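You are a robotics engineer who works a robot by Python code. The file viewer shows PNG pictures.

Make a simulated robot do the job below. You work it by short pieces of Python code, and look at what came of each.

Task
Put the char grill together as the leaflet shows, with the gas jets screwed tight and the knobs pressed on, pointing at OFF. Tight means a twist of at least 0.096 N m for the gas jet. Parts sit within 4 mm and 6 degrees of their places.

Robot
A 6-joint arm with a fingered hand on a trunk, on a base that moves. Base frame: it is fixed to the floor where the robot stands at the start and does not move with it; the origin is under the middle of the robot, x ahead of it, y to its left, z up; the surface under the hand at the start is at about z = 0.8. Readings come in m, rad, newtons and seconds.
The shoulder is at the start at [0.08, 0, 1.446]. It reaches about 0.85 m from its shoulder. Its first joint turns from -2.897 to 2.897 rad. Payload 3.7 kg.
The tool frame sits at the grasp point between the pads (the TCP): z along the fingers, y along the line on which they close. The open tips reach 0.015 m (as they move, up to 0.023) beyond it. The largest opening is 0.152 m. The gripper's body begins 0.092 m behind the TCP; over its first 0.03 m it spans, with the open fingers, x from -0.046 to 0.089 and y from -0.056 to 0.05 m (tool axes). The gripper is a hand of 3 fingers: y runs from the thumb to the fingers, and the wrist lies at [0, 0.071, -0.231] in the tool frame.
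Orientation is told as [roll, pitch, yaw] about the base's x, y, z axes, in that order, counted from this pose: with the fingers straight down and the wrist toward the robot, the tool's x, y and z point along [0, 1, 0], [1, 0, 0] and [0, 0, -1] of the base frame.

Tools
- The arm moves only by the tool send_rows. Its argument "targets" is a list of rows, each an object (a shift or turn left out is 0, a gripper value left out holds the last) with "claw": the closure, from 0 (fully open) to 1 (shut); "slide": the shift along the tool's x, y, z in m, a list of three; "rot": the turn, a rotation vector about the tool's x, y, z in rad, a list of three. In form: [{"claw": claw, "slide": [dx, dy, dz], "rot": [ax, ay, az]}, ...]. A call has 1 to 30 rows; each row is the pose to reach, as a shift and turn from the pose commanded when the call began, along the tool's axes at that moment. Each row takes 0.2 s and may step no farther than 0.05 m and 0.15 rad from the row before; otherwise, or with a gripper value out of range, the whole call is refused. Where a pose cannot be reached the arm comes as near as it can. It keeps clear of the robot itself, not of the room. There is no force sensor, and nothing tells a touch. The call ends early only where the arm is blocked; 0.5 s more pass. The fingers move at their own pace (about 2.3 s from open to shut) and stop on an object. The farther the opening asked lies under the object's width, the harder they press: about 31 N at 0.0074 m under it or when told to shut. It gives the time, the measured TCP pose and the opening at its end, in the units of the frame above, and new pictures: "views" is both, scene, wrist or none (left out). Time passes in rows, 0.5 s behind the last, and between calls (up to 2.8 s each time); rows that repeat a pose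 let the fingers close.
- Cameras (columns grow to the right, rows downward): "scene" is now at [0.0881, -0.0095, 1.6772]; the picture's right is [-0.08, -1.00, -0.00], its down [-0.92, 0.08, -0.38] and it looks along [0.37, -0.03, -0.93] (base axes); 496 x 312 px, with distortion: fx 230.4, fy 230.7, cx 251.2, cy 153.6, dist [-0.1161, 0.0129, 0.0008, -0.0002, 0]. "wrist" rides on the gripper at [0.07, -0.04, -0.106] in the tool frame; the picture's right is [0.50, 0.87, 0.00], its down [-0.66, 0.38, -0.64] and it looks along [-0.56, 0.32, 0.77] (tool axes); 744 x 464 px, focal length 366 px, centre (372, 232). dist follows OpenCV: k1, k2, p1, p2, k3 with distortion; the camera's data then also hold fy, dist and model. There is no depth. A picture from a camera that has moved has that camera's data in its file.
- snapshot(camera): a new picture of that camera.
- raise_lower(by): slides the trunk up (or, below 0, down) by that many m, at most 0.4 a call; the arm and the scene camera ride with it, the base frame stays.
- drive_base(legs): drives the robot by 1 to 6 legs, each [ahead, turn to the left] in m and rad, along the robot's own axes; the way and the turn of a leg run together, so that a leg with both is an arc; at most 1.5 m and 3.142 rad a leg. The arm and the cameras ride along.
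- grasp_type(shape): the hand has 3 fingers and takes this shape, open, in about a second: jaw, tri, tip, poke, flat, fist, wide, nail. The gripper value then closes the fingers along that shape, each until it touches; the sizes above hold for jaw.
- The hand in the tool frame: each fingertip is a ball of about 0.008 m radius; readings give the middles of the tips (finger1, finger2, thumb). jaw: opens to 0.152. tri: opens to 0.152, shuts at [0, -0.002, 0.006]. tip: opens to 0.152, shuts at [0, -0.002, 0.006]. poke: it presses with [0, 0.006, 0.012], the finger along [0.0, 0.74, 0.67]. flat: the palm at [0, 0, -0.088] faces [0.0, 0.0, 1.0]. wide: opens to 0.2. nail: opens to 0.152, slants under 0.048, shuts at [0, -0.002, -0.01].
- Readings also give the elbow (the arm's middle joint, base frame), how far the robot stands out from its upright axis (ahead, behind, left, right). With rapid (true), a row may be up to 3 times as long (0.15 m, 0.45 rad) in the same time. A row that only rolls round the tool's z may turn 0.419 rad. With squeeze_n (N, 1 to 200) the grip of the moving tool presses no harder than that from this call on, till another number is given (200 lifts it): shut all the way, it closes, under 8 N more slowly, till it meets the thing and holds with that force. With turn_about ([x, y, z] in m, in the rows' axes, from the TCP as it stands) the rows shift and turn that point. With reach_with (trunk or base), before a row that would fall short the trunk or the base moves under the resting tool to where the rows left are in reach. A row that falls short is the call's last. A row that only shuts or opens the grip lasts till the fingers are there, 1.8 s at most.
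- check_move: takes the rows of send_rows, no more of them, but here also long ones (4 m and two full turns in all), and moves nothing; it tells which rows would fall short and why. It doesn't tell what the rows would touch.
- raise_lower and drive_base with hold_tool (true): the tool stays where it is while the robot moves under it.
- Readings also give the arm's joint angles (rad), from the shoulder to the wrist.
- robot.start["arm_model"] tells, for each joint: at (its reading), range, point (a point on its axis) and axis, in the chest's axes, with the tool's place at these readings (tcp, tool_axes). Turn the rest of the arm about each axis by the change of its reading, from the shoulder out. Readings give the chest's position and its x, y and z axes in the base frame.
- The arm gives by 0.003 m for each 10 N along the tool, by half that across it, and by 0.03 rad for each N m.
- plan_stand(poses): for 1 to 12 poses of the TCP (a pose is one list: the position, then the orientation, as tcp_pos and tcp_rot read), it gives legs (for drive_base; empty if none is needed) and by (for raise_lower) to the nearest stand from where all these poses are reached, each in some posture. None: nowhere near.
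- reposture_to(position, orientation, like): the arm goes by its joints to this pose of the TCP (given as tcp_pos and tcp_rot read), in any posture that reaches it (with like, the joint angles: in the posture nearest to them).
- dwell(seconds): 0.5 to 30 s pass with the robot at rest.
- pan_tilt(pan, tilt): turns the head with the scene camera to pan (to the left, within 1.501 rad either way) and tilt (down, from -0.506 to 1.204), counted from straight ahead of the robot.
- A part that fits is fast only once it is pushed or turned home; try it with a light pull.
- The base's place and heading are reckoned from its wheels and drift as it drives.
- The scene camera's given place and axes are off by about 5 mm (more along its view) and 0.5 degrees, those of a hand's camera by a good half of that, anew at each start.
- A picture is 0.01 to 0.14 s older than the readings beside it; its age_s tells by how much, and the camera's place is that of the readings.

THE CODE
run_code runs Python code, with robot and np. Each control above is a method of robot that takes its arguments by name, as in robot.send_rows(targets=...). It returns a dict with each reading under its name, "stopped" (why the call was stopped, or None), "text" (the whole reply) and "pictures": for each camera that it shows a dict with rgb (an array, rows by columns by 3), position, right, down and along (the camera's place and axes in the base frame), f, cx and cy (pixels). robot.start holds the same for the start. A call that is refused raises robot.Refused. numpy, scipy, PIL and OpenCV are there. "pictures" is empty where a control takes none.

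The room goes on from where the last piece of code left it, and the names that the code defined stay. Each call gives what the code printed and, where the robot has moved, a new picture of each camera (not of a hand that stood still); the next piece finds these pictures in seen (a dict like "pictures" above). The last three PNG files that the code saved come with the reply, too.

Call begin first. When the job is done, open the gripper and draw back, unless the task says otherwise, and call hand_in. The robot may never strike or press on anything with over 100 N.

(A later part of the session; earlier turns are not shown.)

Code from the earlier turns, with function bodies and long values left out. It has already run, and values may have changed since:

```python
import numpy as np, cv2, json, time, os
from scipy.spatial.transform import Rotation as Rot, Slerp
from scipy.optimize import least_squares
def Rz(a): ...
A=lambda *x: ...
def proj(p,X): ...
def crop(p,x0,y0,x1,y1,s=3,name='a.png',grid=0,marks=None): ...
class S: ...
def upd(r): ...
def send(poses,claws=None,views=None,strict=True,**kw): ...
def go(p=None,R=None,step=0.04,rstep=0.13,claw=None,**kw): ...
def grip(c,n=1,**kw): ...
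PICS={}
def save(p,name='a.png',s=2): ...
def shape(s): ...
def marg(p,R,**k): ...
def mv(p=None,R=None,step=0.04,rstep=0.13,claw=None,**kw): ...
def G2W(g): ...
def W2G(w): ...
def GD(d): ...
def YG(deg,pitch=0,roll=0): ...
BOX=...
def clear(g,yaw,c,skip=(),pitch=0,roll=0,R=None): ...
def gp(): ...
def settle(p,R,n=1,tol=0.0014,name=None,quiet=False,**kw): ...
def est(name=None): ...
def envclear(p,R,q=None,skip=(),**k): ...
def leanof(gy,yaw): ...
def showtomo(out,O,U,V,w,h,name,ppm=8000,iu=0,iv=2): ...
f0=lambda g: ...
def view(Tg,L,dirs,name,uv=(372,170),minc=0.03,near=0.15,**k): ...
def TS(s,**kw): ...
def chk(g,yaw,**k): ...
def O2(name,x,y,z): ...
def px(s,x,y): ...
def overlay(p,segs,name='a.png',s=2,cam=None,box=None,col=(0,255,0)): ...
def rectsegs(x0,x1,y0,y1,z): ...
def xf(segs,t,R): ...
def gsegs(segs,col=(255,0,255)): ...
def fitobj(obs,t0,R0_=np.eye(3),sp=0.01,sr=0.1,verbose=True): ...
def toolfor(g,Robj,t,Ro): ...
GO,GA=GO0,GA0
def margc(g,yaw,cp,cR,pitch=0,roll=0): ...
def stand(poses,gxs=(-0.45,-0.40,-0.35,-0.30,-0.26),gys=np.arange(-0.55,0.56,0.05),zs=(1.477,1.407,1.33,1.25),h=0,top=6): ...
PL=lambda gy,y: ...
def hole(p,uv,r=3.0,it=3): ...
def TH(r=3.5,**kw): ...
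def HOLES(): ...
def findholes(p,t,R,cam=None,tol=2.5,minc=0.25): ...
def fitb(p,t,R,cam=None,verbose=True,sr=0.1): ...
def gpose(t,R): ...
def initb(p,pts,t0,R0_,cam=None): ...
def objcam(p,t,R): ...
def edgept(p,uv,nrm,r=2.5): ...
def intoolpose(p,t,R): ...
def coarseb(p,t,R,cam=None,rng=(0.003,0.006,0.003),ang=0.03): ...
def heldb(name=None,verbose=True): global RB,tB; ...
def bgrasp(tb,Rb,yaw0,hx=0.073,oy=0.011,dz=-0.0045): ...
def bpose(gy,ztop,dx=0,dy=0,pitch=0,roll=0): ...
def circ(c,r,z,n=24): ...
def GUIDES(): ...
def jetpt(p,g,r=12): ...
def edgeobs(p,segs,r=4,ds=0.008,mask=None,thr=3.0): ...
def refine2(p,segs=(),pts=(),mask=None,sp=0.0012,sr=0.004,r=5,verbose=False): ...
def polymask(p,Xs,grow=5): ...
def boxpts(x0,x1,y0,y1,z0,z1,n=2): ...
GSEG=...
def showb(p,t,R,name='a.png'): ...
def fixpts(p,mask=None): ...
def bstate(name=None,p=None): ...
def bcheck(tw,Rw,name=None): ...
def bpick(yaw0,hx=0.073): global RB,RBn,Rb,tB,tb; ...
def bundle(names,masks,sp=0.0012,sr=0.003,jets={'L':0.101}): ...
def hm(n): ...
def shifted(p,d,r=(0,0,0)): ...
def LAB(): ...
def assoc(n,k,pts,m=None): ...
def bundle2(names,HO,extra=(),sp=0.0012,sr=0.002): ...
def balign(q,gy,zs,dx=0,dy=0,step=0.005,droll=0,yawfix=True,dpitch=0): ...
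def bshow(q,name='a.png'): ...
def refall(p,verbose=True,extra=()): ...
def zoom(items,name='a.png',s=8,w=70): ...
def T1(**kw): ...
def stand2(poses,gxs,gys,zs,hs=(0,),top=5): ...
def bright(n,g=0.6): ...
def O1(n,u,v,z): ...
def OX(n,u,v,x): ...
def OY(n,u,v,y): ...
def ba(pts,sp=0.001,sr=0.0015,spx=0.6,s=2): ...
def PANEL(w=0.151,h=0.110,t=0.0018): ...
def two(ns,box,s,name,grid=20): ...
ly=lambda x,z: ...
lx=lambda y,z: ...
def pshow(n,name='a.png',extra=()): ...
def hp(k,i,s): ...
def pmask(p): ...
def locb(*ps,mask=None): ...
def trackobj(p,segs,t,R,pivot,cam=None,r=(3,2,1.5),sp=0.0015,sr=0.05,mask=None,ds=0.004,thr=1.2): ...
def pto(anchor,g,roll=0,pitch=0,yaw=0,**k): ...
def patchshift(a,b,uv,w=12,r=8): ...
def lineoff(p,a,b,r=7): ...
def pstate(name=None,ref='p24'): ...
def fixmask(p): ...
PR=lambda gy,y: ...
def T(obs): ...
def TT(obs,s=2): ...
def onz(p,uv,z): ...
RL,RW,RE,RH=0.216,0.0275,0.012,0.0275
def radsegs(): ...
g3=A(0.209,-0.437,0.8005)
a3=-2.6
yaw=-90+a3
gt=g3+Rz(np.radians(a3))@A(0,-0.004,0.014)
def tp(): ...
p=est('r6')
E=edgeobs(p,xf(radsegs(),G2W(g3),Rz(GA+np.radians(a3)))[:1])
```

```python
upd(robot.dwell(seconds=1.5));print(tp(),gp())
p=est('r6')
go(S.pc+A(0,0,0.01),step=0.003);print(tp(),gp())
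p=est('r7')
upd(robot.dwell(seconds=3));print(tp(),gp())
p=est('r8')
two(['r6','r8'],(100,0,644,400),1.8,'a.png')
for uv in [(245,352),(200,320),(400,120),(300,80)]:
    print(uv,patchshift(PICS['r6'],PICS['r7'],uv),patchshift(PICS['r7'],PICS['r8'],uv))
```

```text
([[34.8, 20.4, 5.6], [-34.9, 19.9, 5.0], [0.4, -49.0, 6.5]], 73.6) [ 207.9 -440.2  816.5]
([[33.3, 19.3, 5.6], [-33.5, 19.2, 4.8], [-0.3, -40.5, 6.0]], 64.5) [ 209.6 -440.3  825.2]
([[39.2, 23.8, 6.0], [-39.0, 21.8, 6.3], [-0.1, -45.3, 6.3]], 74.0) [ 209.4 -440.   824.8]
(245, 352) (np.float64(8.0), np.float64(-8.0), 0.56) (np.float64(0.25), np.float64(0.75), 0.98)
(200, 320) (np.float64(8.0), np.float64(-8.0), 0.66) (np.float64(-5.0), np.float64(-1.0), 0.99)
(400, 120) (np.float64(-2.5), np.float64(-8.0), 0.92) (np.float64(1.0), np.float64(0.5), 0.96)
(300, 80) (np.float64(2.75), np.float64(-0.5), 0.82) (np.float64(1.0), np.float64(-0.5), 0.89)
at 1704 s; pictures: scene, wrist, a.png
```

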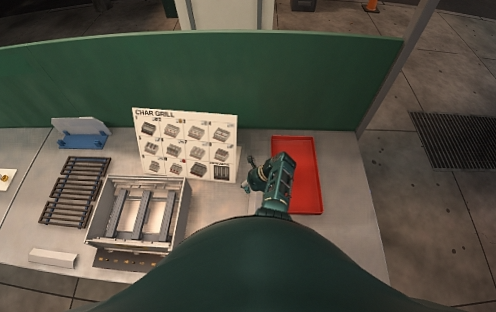

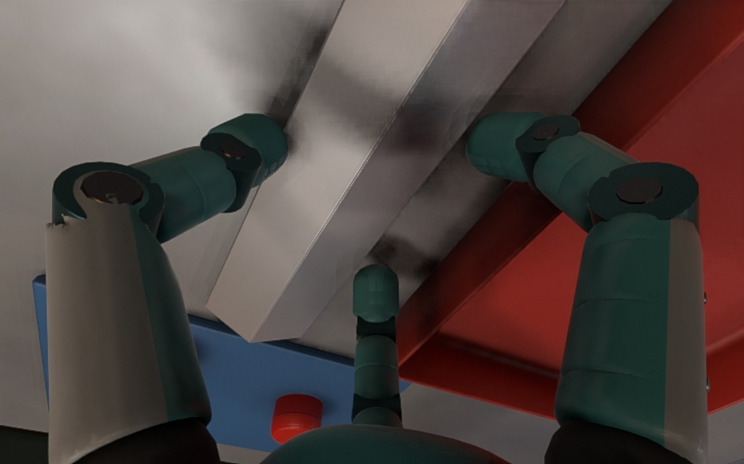

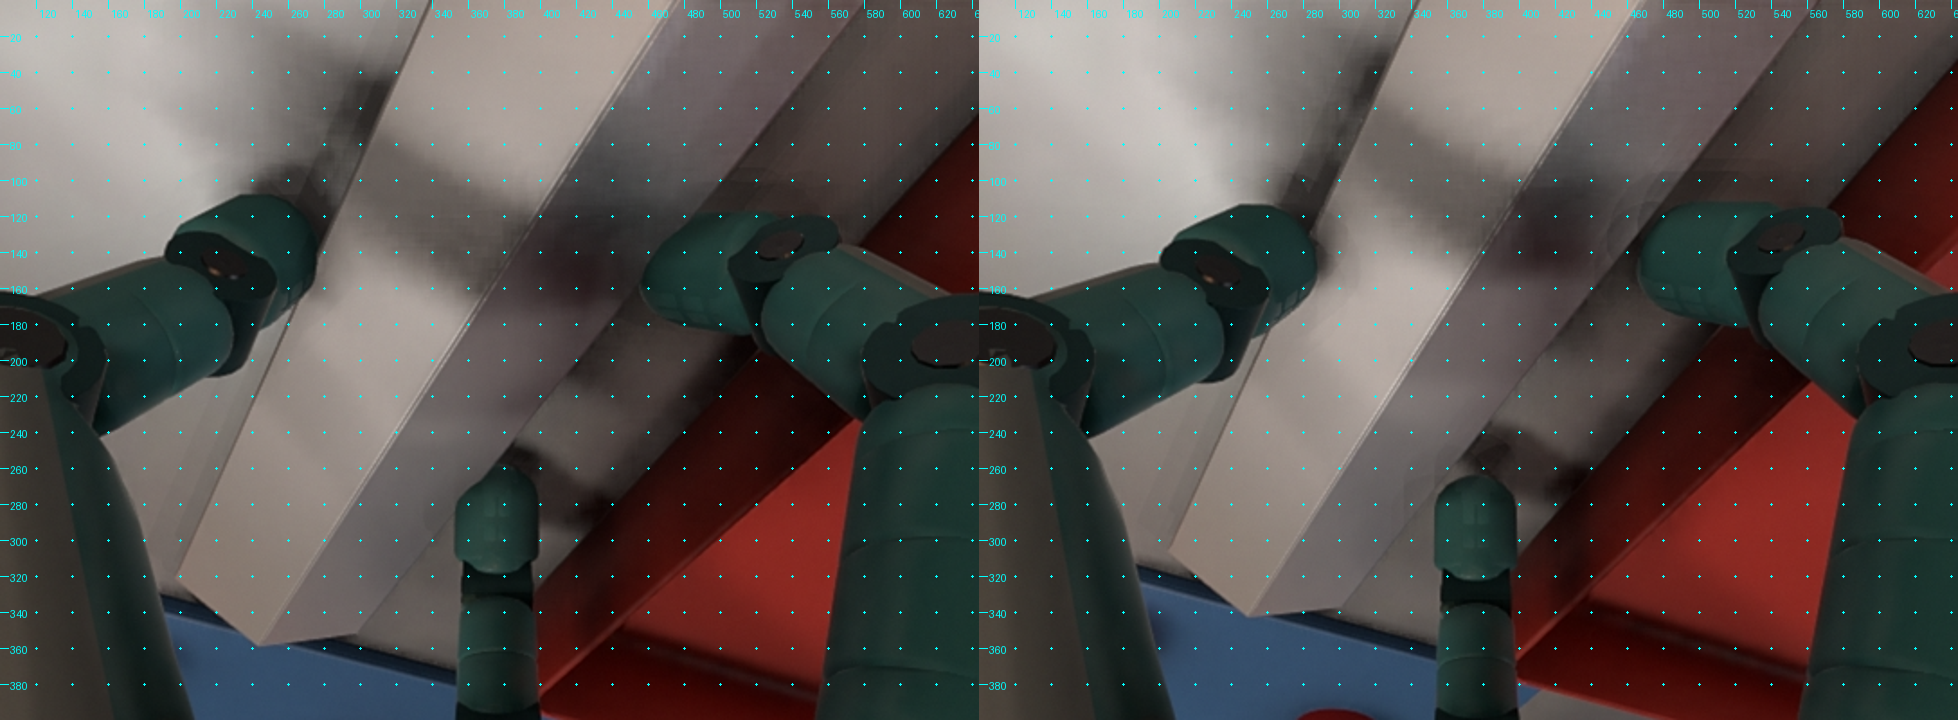

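```python
grip(0.36,n=3);print(tp())
go(S.pc+GD((0,0.002,-0.008)),step=0.004);print(W2G(S.pc),gp())
for i in range(4):
    go(S.pc+A(0,0,-0.0015));p=est('r9_%d'%i);print(W2G(S.pc),gp(),W2G(S.pe),tp(),Rot.from_matrix(Rz(-GA)@S.R@S.Rc.T@Rz(GA)).as_rotvec().round(3))
two(['r9_0','r9_3'],(100,0,644,400),1.8,'a.png')
```

```text
([[48.7, 28.9, 6.3], [-48.6, 27.6, 6.2], [0.3, -56.6, 5.7]], 95.7)
[ 0.2088 -0.4375  0.8165] [ 208.5 -437.9  817.4]
[ 0.2088 -0.4375  0.815 ] [ 209.1 -437.6  815.6] [ 0.2089 -0.4381  0.8158] ([[48.7, 28.9, 6.3], [-48.6, 27.6, 6.2], [0.3, -56.6, 5.7]], 95.8) [ 0.002 -0.002 -0.006]
[ 0.2088 -0.4375  0.8135] [ 209.1 -437.6  815.4] [ 0.209  -0.4381  0.8156] ([[48.7, 28.9, 6.3], [-48.6, 27.6, 6.2], [0.3, -56.6, 5.7]], 95.8) [-0.     0.    -0.006]
[ 0.2088 -0.4375  0.812 ] [ 209.6 -437.4  815.1] [ 0.2093 -0.4373  0.8152] ([[48.7, 28.9, 6.3], [-48.8, 29.4, 5.6], [0.3, -56.6, 5.7]], 96.6) [-0.003  0.001 -0.006]
[ 0.2088 -0.4375  0.8105] [ 209.  -437.3  814.7] [ 0.2091 -0.4372  0.8151] ([[48.7, 28.9, 6.3], [-49.3, 28.8, 6.0], [0.3, -56.6, 5.7]], 97.0) [-0.004 -0.001 -0.009]
at 1709 s; pictures: scene, wrist, a.png
```

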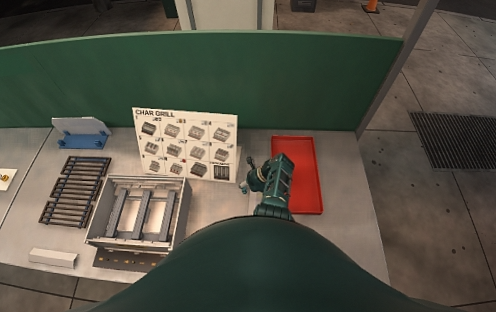

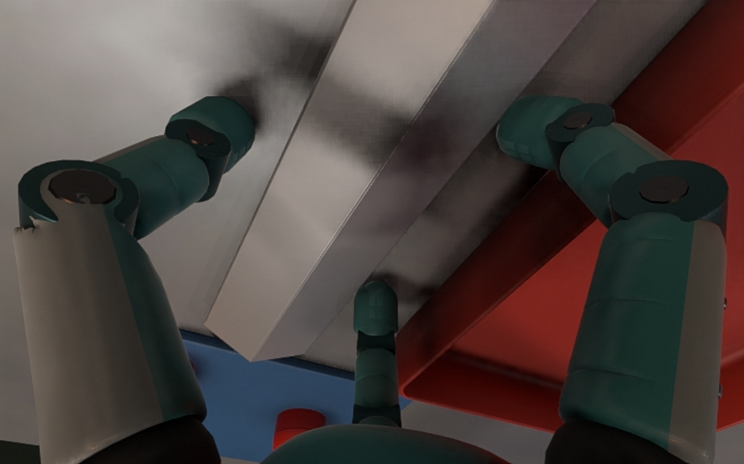

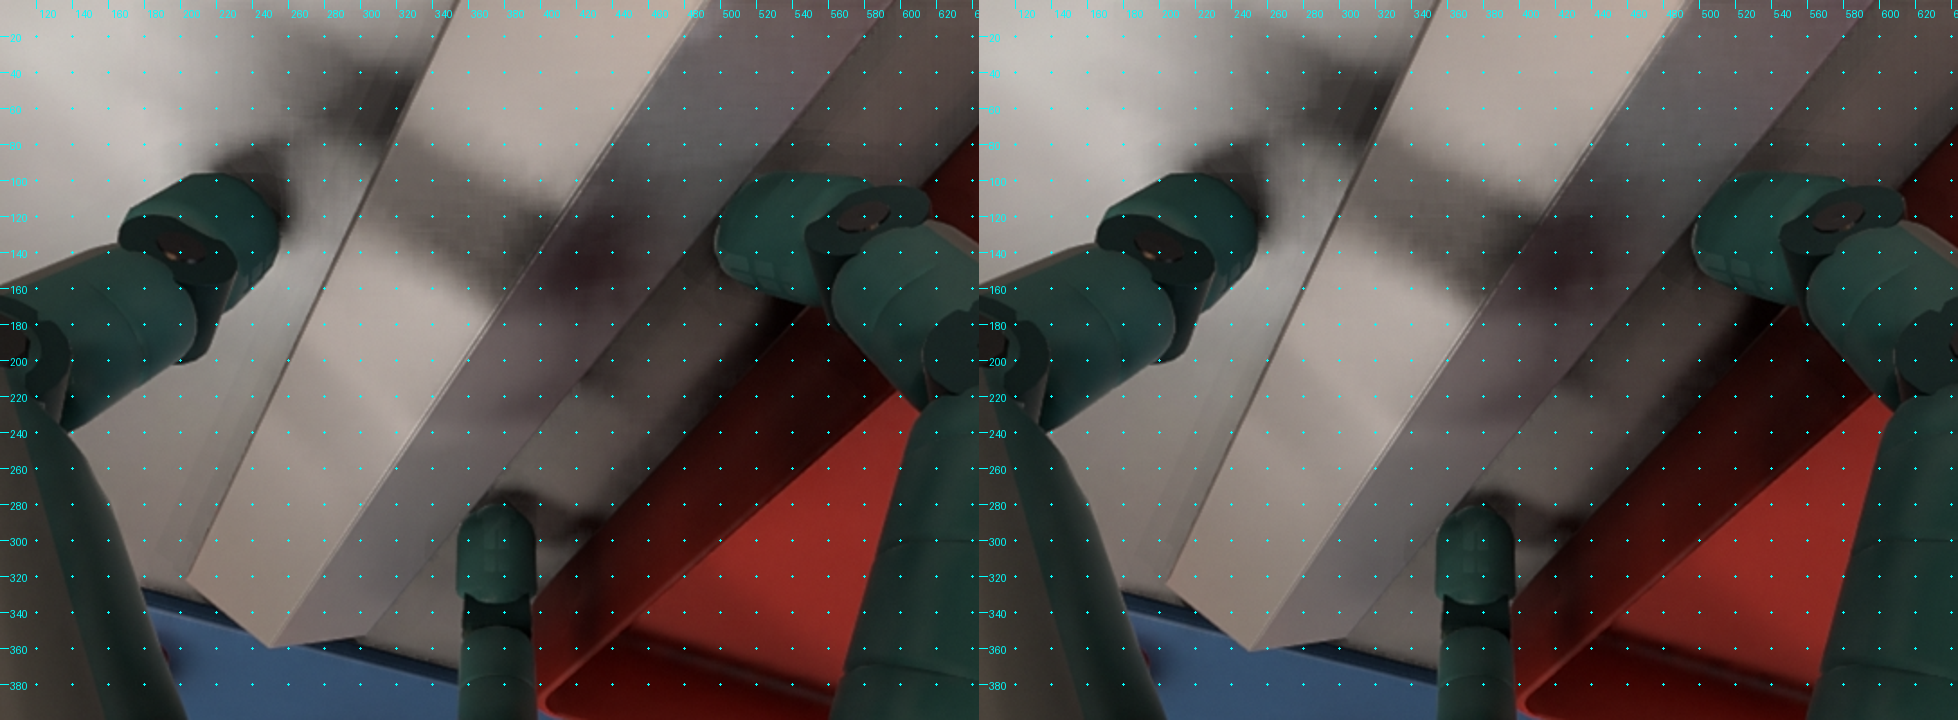

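```python
go(S.pc+A(0,0,0.006),step=0.003)
go(S.pc+A(0,0,0.06))
shape('nail');print(tp())
for c in (0.3,0.45,0.55,0.65,0.75):
    grip(c,n=2);print(c,tp());p=est('n%d'%int(c*100))
two(['n45','n75'],(150,50,600,400),2,'a.png')
grip(0.36)
shape('jaw'); grip(0.4)
mv(G2W((0.23,-0.50,0.885)),YG(-155));p=est('r10');save(p,'b.png',2)
print(gp(),S.q)
```

```text
([[71.7, 42.5, 6.3], [-72.4, 41.9, 5.8], [0.2, -84.2, 7.1]], 145.7)
0.3 ([[53.2, 30.9, 6.2], [-53.4, 31.7, 5.4], [0.1, -60.7, 6.4]], 103.2)
0.45 ([[43.0, 25.4, 6.4], [-43.3, 24.7, 5.5], [-0.2, -50.3, 5.9]], 82.8)
0.55 ([[33.0, 18.9, 3.5], [-33.3, 18.7, 3.5], [0.2, -40.0, 2.6]], 68.0)
0.65 ([[30.4, 17.5, -5.5], [-30.6, 16.2, -6.5], [-0.4, -35.3, -6.4]], 51.5)
0.75 ([[23.2, 13.8, -11.0], [-22.1, 13.2, -11.5], [-0.1, -26.4, -10.5]], 38.8)
[ 230.9 -500.2  885.6] [ 0.323  0.225  0.     1.398  0.49  -1.108  2.318]
at 1725 s; pictures: scene, wrist, a.png, b.png
```

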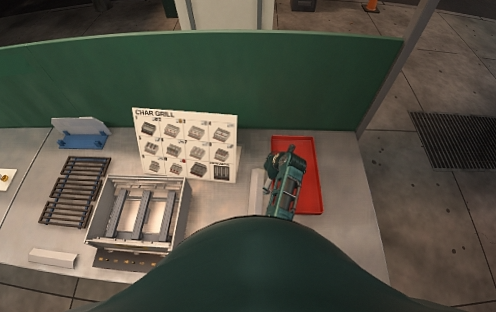

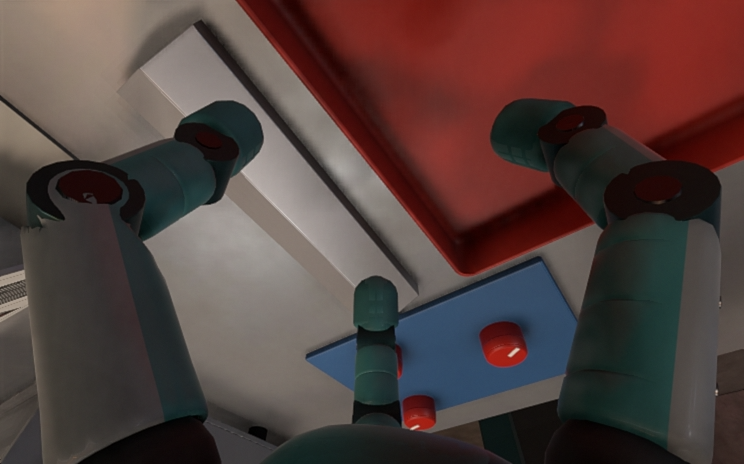

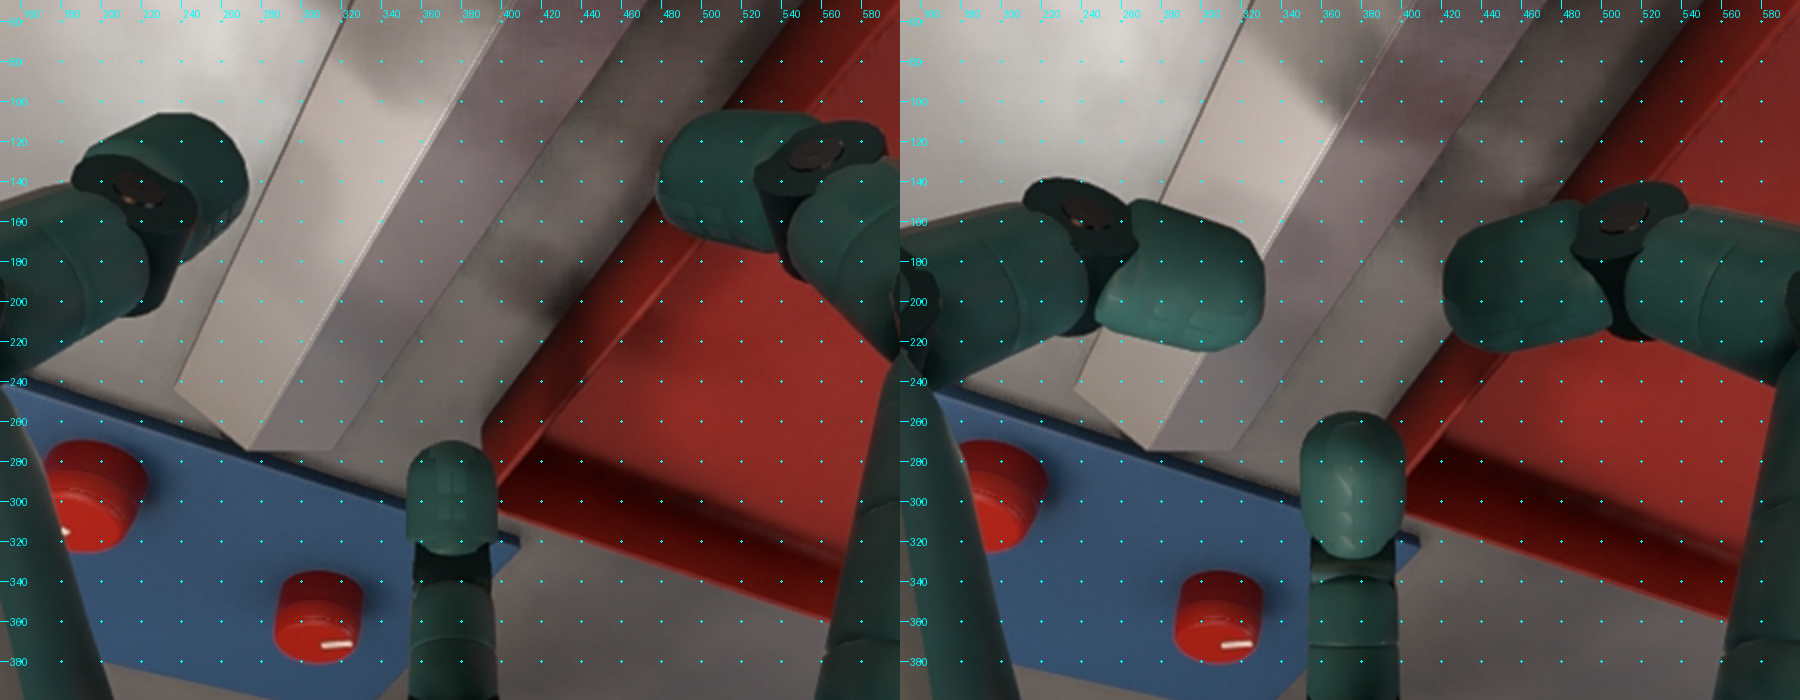

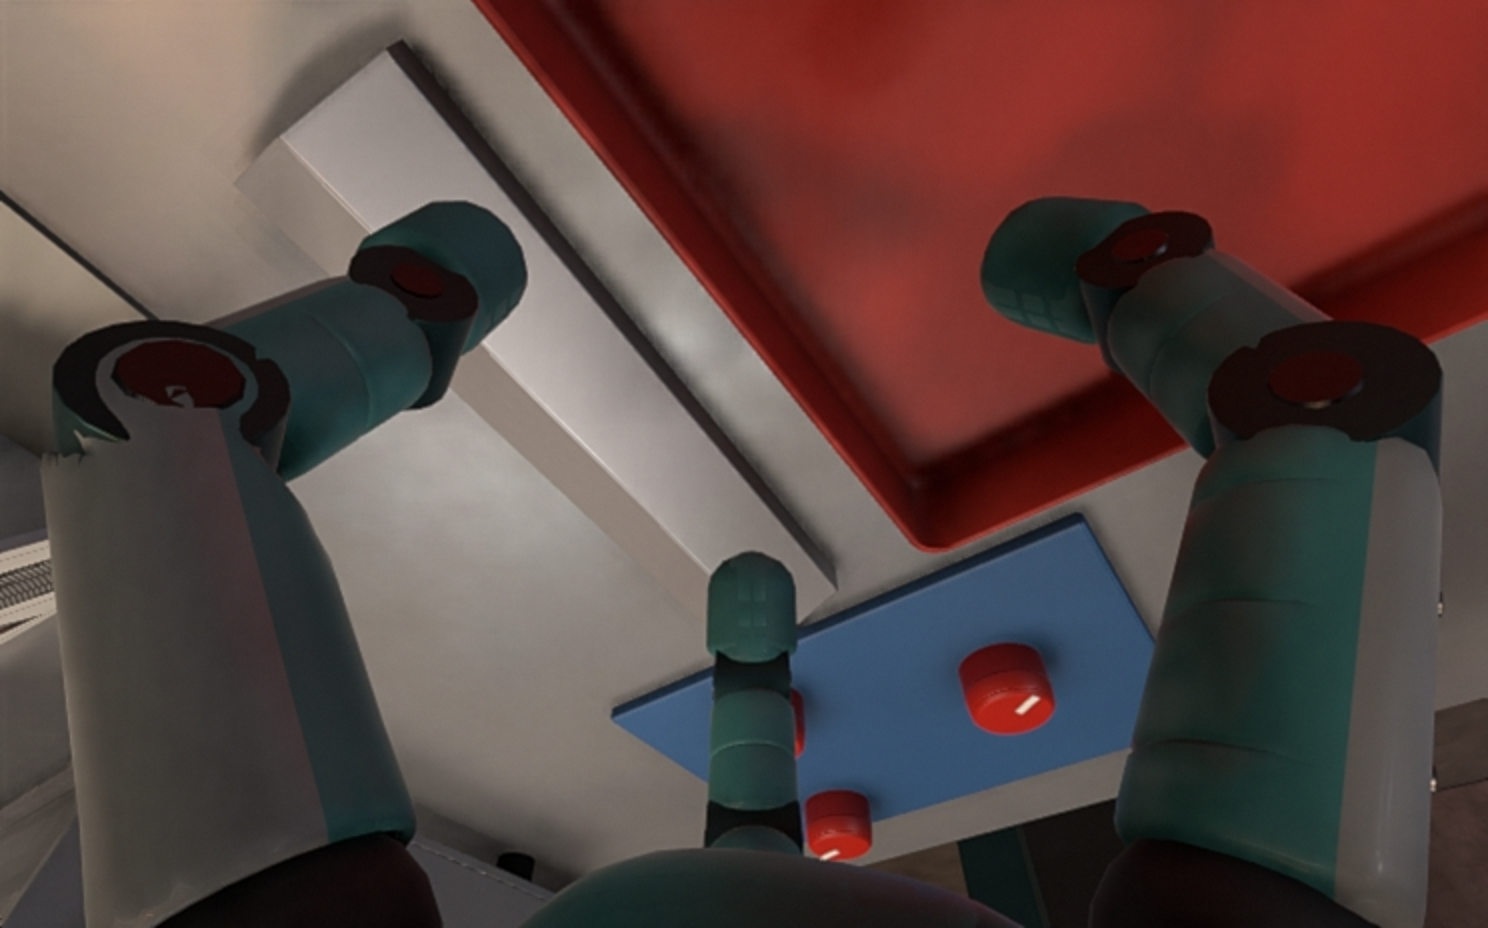

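```python
zoom([(p,(197,24)),(p,(141,68)),(p,(118,92)),(p,(416,287))],'a.png',s=10,w=44)
crop(p,170,5,260,85,s=12,name='b.png',grid=10)
print(S.pe,W2G(p['position']))
```

```text
Traceback (most recent call last):
  File "code237", line 1, in <module>
    zoom([(p,(197,24)),(p,(141,68)),(p,(118,92)),(p,(416,287))],'a.png',s=10,w=44)
    ~~~~^^^^^^^^^^^^^^^^^^^^^^^^^^^^^^^^^^^^^^^^^^^^^^^^^^^^^^^^^^^^^^^^^^^^^^^^^^
  File "code181", line 7, in zoom
    u0=int(np.clip(u-w//2,0,744-w));v0=int(np.clip(v-w//2,0,464-w));I=crop(PICS[n],u0,v0,u0+w,v0+w,s,None,10);I=I if isinstance(I,Image.Image) else Image.fromarray(np.array(I));ImageDraw.Draw(I).text((200,w*s-14),n,fill=(255,255,0));ims.append(np.array(I))
                                                                           ~~~~^^^
TypeError: unhashable type: 'dict'
at 1725 s; pictures: none, as the robot has not moved
```

```python
zoom([('r10',(197,24)),('r10',(141,68)),('r10',(118,92)),('r10',(416,287))],'a.png',s=10,w=44)
print(W2G(p['position']))
```

```text
[ 0.2985 -0.5454  0.9943]
at 1725 s; pictures: a.png
```

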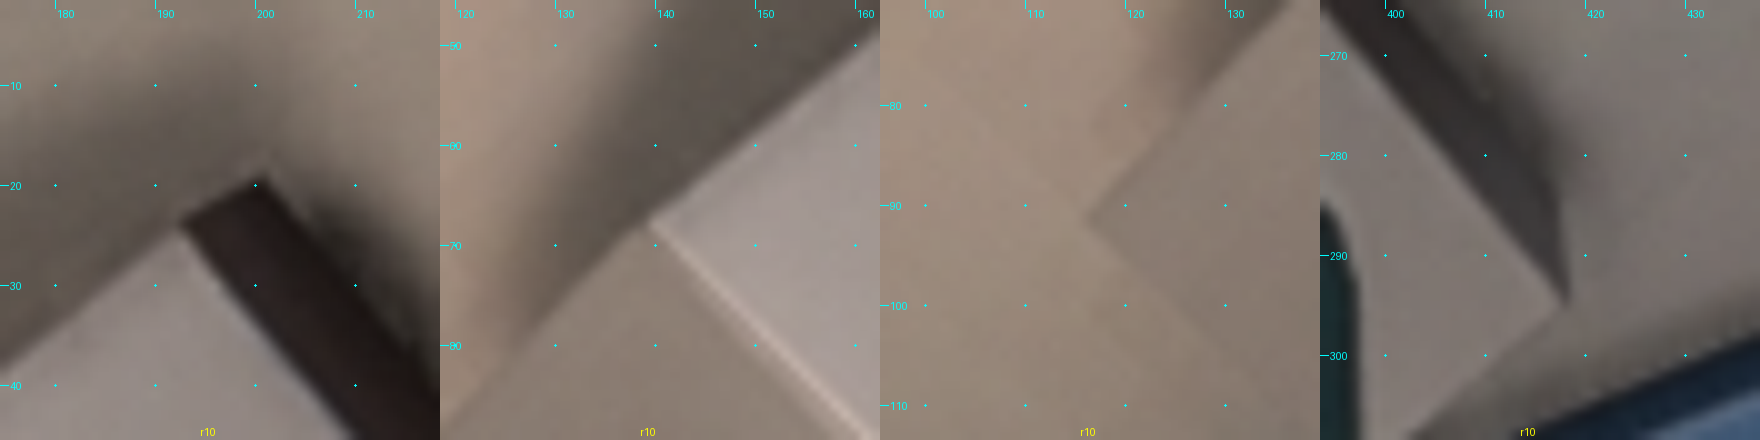

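```python
def mod(x):
    cx,cy,a,L,W,E,H=x
    P=np.array([[L/2,-W,E],[L/2,-W,0],[L/2,0,H],[L/2,W,E],[-L/2,-W,E],[-L/2,-W,0]])
    return np.array([G2W(A(cx,cy,0.8013)+Rz(a)@q) for q in P])
U=np.array([[192.2,23.7],[200.8,18.8],[139.6,67.5],[116,91.5],[418.3,295],[417,282]])
s=least_squares(lambda x:(proj(p,mod(x))-U).ravel(),[0.209,-0.424,-0.04,0.216,0.0275,0.012,0.0275])
print(s.x,s.fun.round(1))
```

```text
[ 0.2109 -0.4289 -0.0524  0.2139  0.0273  0.0119  0.0237] [-0.5  0.4  0.6 -0.2 -0.1 -0.2 -0.   0.   0.1 -0.6 -0.1  0.6]
at 1725 s; pictures: none, as the robot has not moved
```

```python
RL,RW,RE,RH=0.214,0.0275,0.012,0.0255
g3=A(0.210,-0.4265,0.8013);a3=-2.8;yaw=-90+a3
gt=g3+Rz(np.radians(a3))@A(0,-0.012,0.0143)
mv(G2W(gt+A(0,0,0.06)),YG(yaw));grip(0.36)
p=settle(G2W(gt+A(0,0,0.03)),YG(yaw),name='r11')
overlay(p,xf(radsegs(),G2W(g3),Rz(GA+np.radians(a3))),'a.png',2)
print(clear(gt,yaw,0.36))
```

```text
settle 1 err mm [ 0.7 -0.4  0.1] rot [-0.002 -0.005  0.   ]
(np.float64(8.1), 'redtray')
at 1729 s; pictures: scene, wrist, a.png
```

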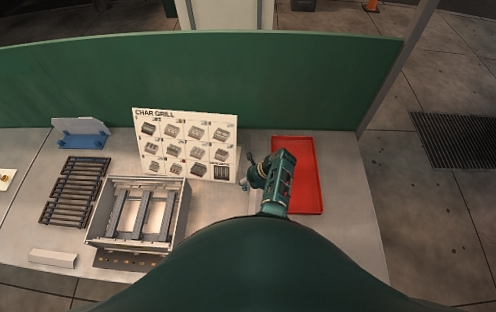

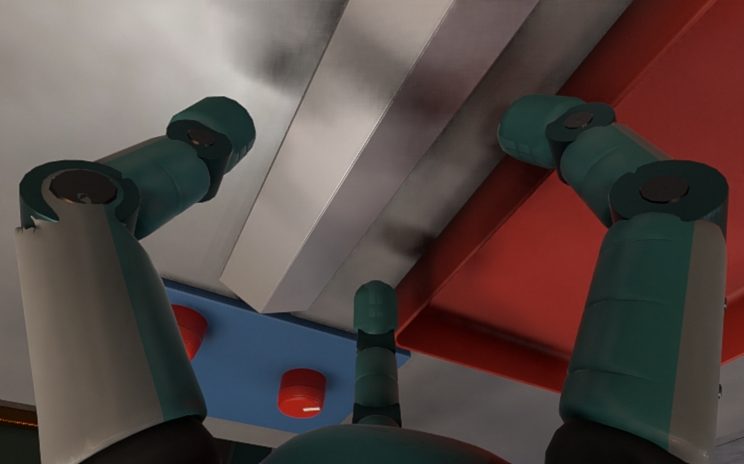

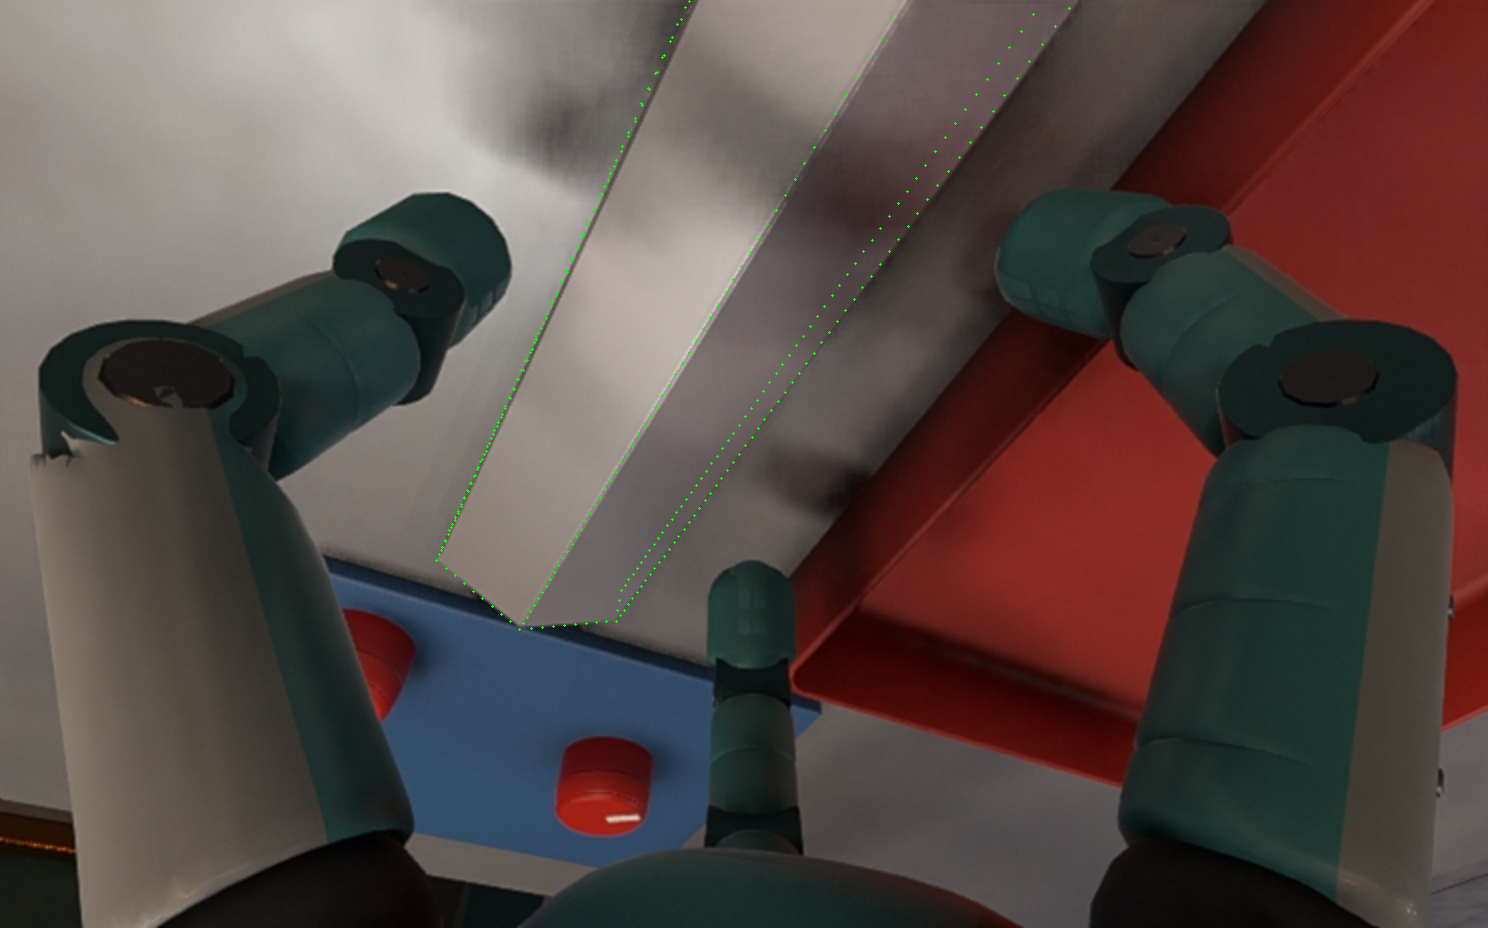

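```python
go(S.pc+A(0,0,-0.025),step=0.01);go(S.pc+A(0,0,-0.0062),step=0.003)
print(W2G(S.pc),gp())
grip(0.46,n=2);print(tp(),gp())
grip(1.0,n=1,squeeze_n=10);print(S.t,tp(),gp())
p=est('r12')
upd(robot.dwell(seconds=2));print(tp(),gp())
p=est('r13')
two(['r12','r13'],(100,0,644,400),1.8,'a.png')
```

```text
[ 0.2094 -0.4385  0.8144] [ 209.3 -437.6  815.8]
([[44.1, 24.9, 6.5], [-42.1, 23.9, 6.3], [-0.4, -51.4, 6.2]], 83.2) [ 211.5 -438.7  817. ]
1733.6 ([[39.4, 22.6, 5.6], [-39.5, 23.2, 6.0], [1.0, -48.1, 5.9]], 78.2) [ 209.  -439.2  815.3]
([[34.1, 18.6, 5.8], [-34.3, 19.7, 4.5], [1.0, -48.1, 5.9]], 71.2) [ 208.5 -437.2  814.9]
at 1736 s; pictures: scene, wrist, a.png
```

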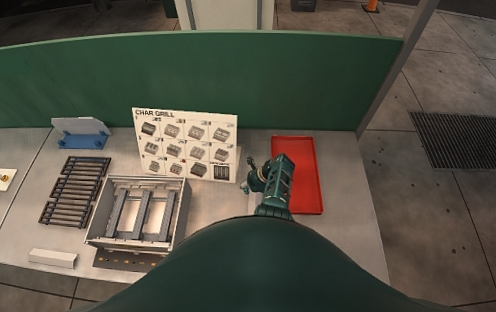

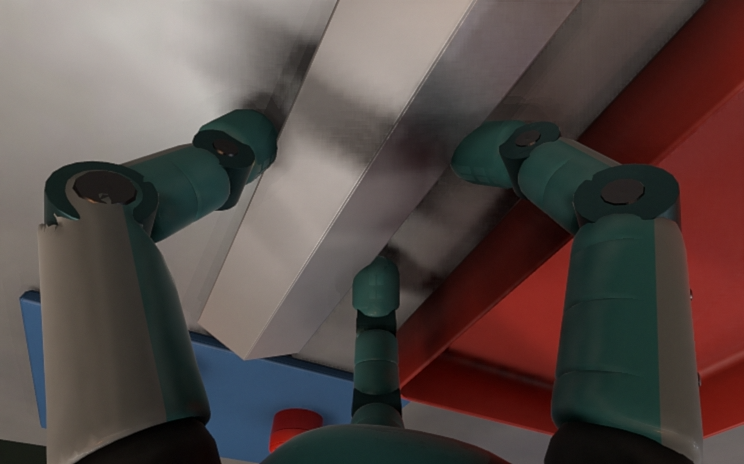

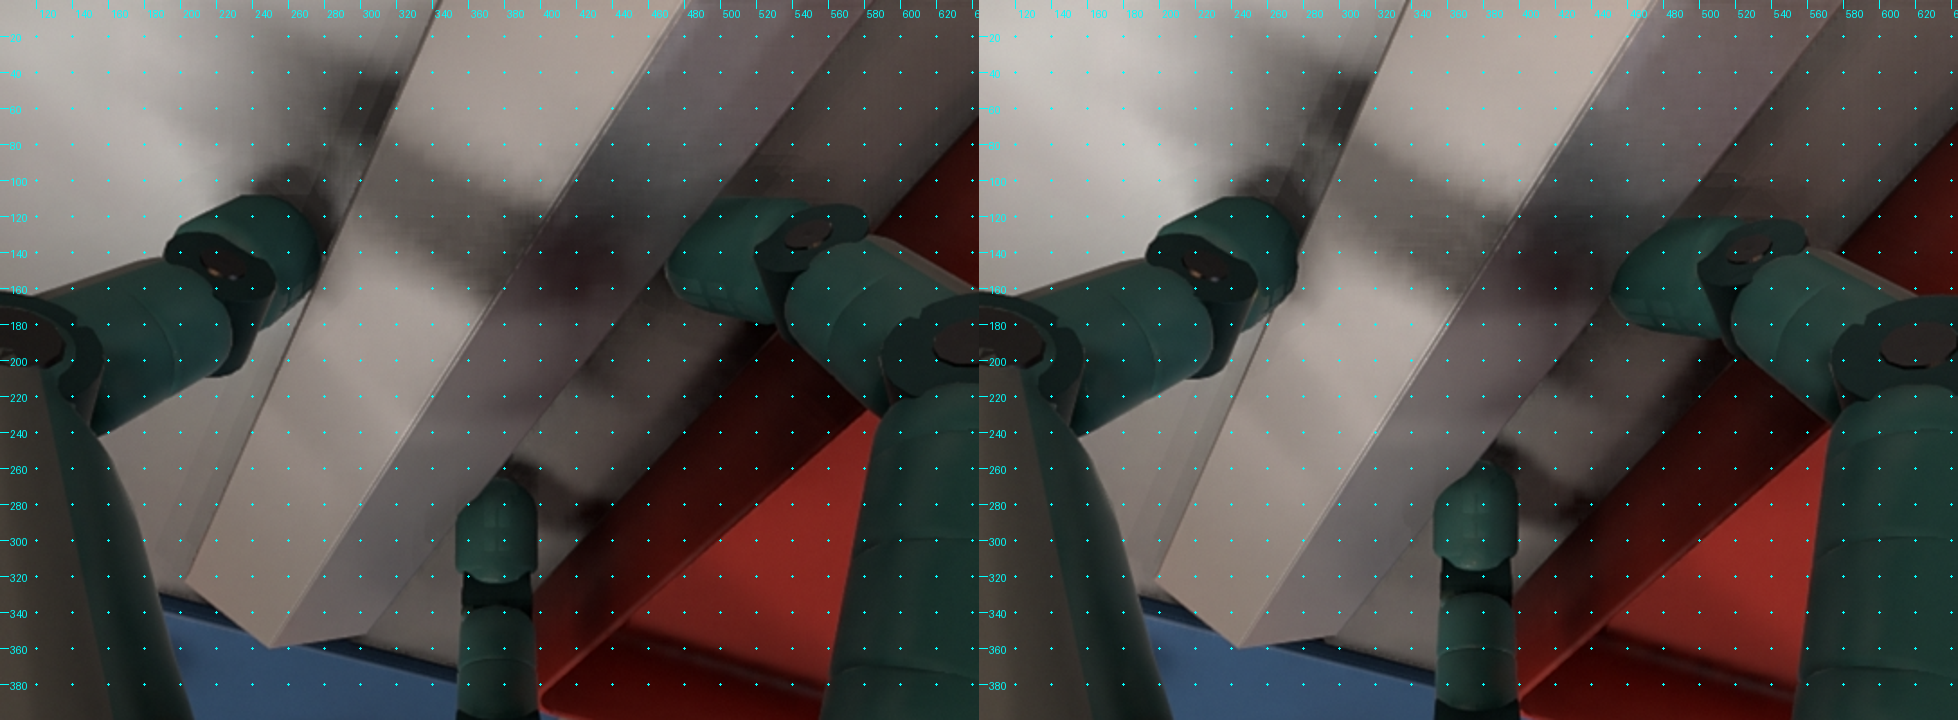

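```python
for i in range(4):
    upd(robot.dwell(seconds=1.5));print(tp(),gp())
p=est('r14')
two(['r13','r14'],(100,0,644,400),1.8,'a.png')
```

```text
([[34.1, 18.6, 5.8], [-34.3, 19.7, 4.5], [1.0, -48.1, 5.9]], 71.2) [ 208.5 -436.9  814.9]
([[34.1, 18.6, 5.8], [-34.3, 19.7, 4.5], [1.0, -48.1, 5.9]], 71.3) [ 208.6 -436.8  814.8]
([[34.1, 18.6, 5.8], [-34.3, 19.7, 4.5], [1.0, -48.1, 5.9]], 71.4) [ 208.6 -436.7  814.8]
([[33.7, 20.1, 4.7], [-34.3, 19.7, 4.5], [1.0, -48.1, 5.9]], 71.7) [ 210.2 -436.7  814.8]
at 1742 s; pictures: scene, wrist, a.png
```

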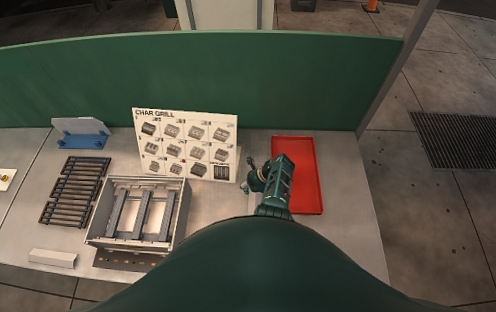

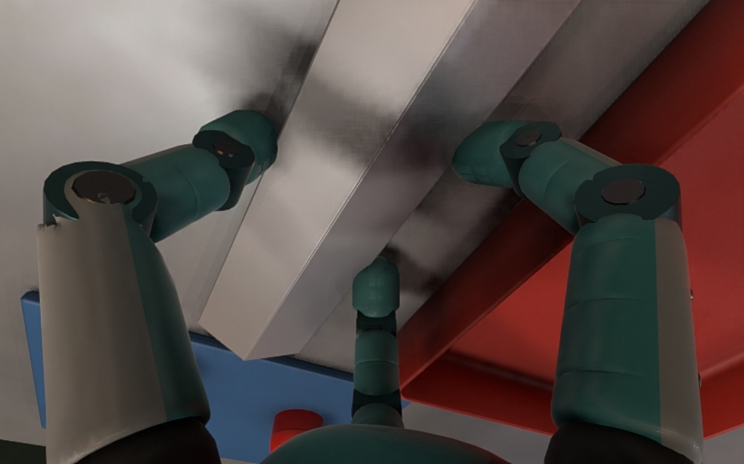

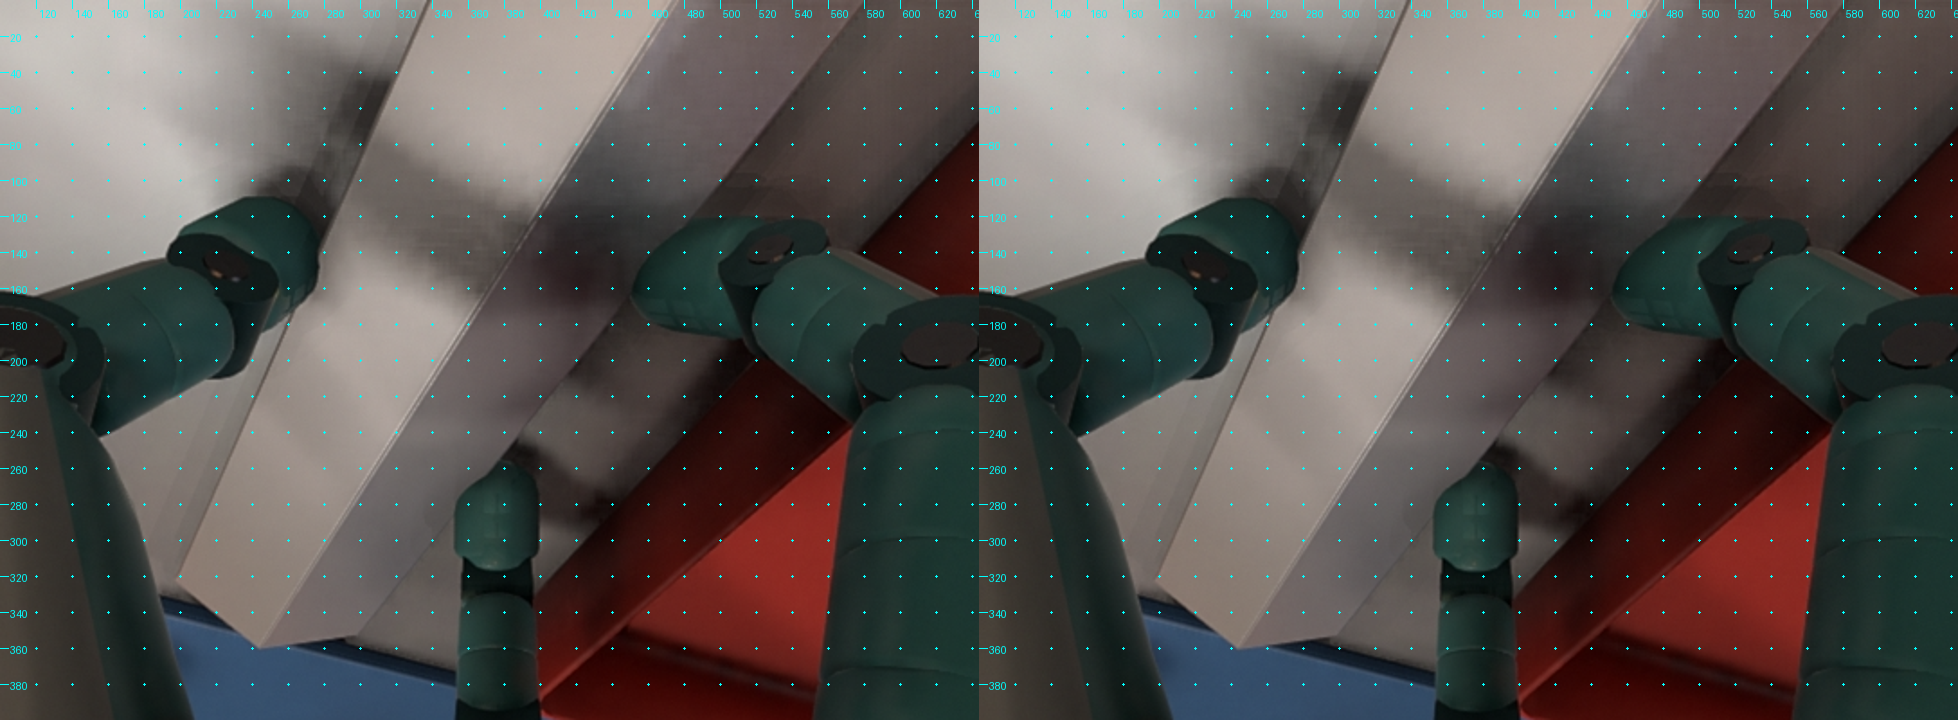

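```python
prev='r14'
for i in range(4):
    go(S.pc+A(0,0,0.003),step=0.0015);n='r15_%d'%i;p=est(n)
    print(tp(),gp(),[tuple(float(x) for x in patchshift(PICS['r14'],p,uv)) for uv in [(245,352),(205,320),(400,120),(460,20),(290,430)]])
two(['r14','r15_3'],(100,0,644,400),1.8,'a.png')
```

```text
([[34.3, 19.6, 4.7], [-34.3, 19.7, 4.5], [1.0, -48.1, 5.9]], 71.7) [ 208.4 -437.   815.4] [(0.0, -0.25, 1.0), (-0.25, -0.5, 0.97), (-0.25, -0.75, 0.99), (0.75, -2.75, 0.99), (4.25, -2.25, 0.97)]
([[34.3, 19.6, 4.7], [-34.3, 19.7, 4.5], [1.0, -48.1, 5.9]], 71.7) [ 209.1 -438.   819.4] [(0.0, -0.25, 1.0), (-0.25, -0.5, 0.89), (0.0, -1.25, 0.99), (0.75, -2.75, 0.99), (-1.0, -2.5, 0.87)]
([[34.3, 19.6, 4.7], [-34.3, 19.7, 4.5], [1.0, -48.1, 5.9]], 71.7) [ 209.9 -437.2  823.2] [(0.0, -0.25, 1.0), (8.0, 6.25, 0.78), (0.0, -1.25, 0.99), (0.75, -2.75, 0.99), (-0.5, -7.25, 0.86)]
([[34.3, 19.6, 4.7], [-34.3, 19.7, 4.5], [1.0, -48.1, 5.9]], 71.7) [ 209.2 -438.2  826.4] [(0.0, -0.25, 1.0), (7.5, 5.75, 0.84), (0.0, -1.25, 0.99), (1.0, -3.25, 0.99), (-1.0, -8.0, 0.81)]
at 1745 s; pictures: scene, wrist, a.png
```

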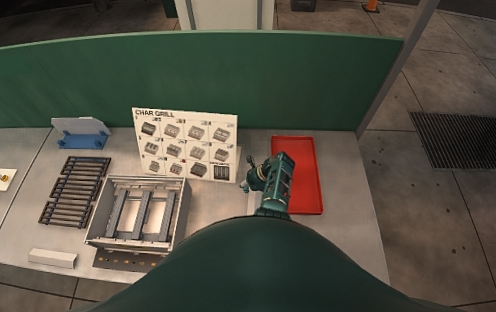

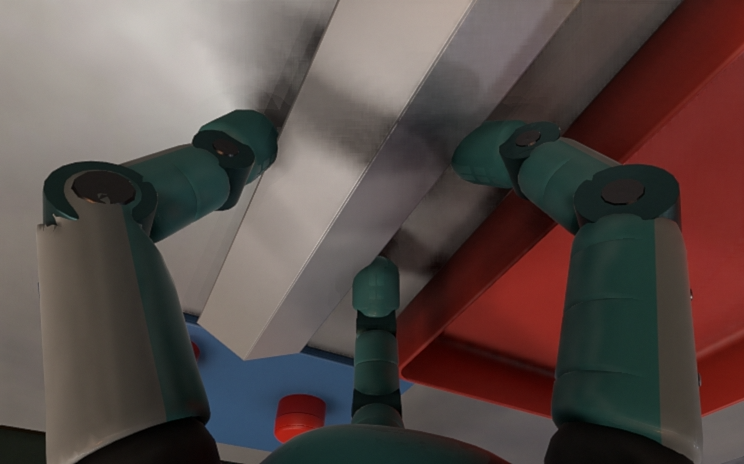

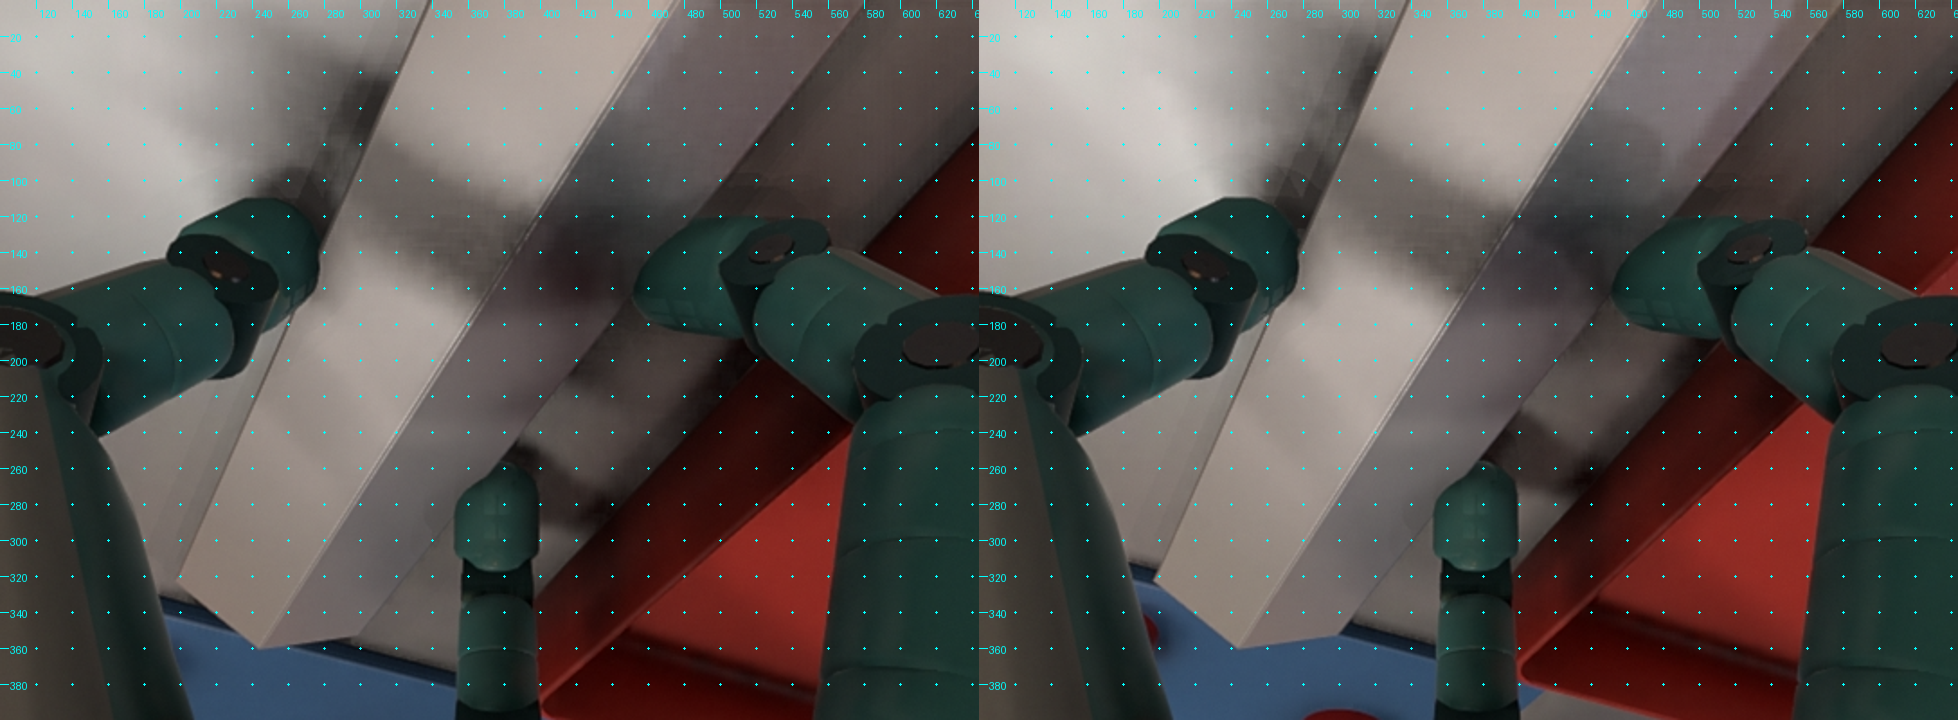

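```python
upd(robot.dwell(seconds=8))
p0=S.pc.copy()
send([(p0+A(0,0,0.012),S.Rc),(p0,S.Rc),(p0+GD((0.015,0,0.004)),S.Rc),(p0+GD((0,0.012,0.004)),S.Rc),(p0,S.Rc)])
p=est('r16');print(tp(),gp(),[tuple(float(x) for x in patchshift(PICS['r15_3'],p,uv)) for uv in [(245,352),(400,120),(460,20)]])
zoom([('r16',(245,355)),('r16',(200,322)),('r16',(300,352)),('r16',(474,0)),('r16',(336,0)),('r16',(576,0))],'a.png',s=8,w=40)
```

```text
([[34.3, 19.6, 4.7], [-34.3, 19.7, 4.5], [1.0, -48.1, 5.9]], 71.7) [ 209.3 -438.4  824.2] [(0.0, 0.0, 1.0), (0.0, 0.0, 0.99), (0.0, 0.0, 1.0)]
at 1755 s; pictures: scene, wrist, a.png
```

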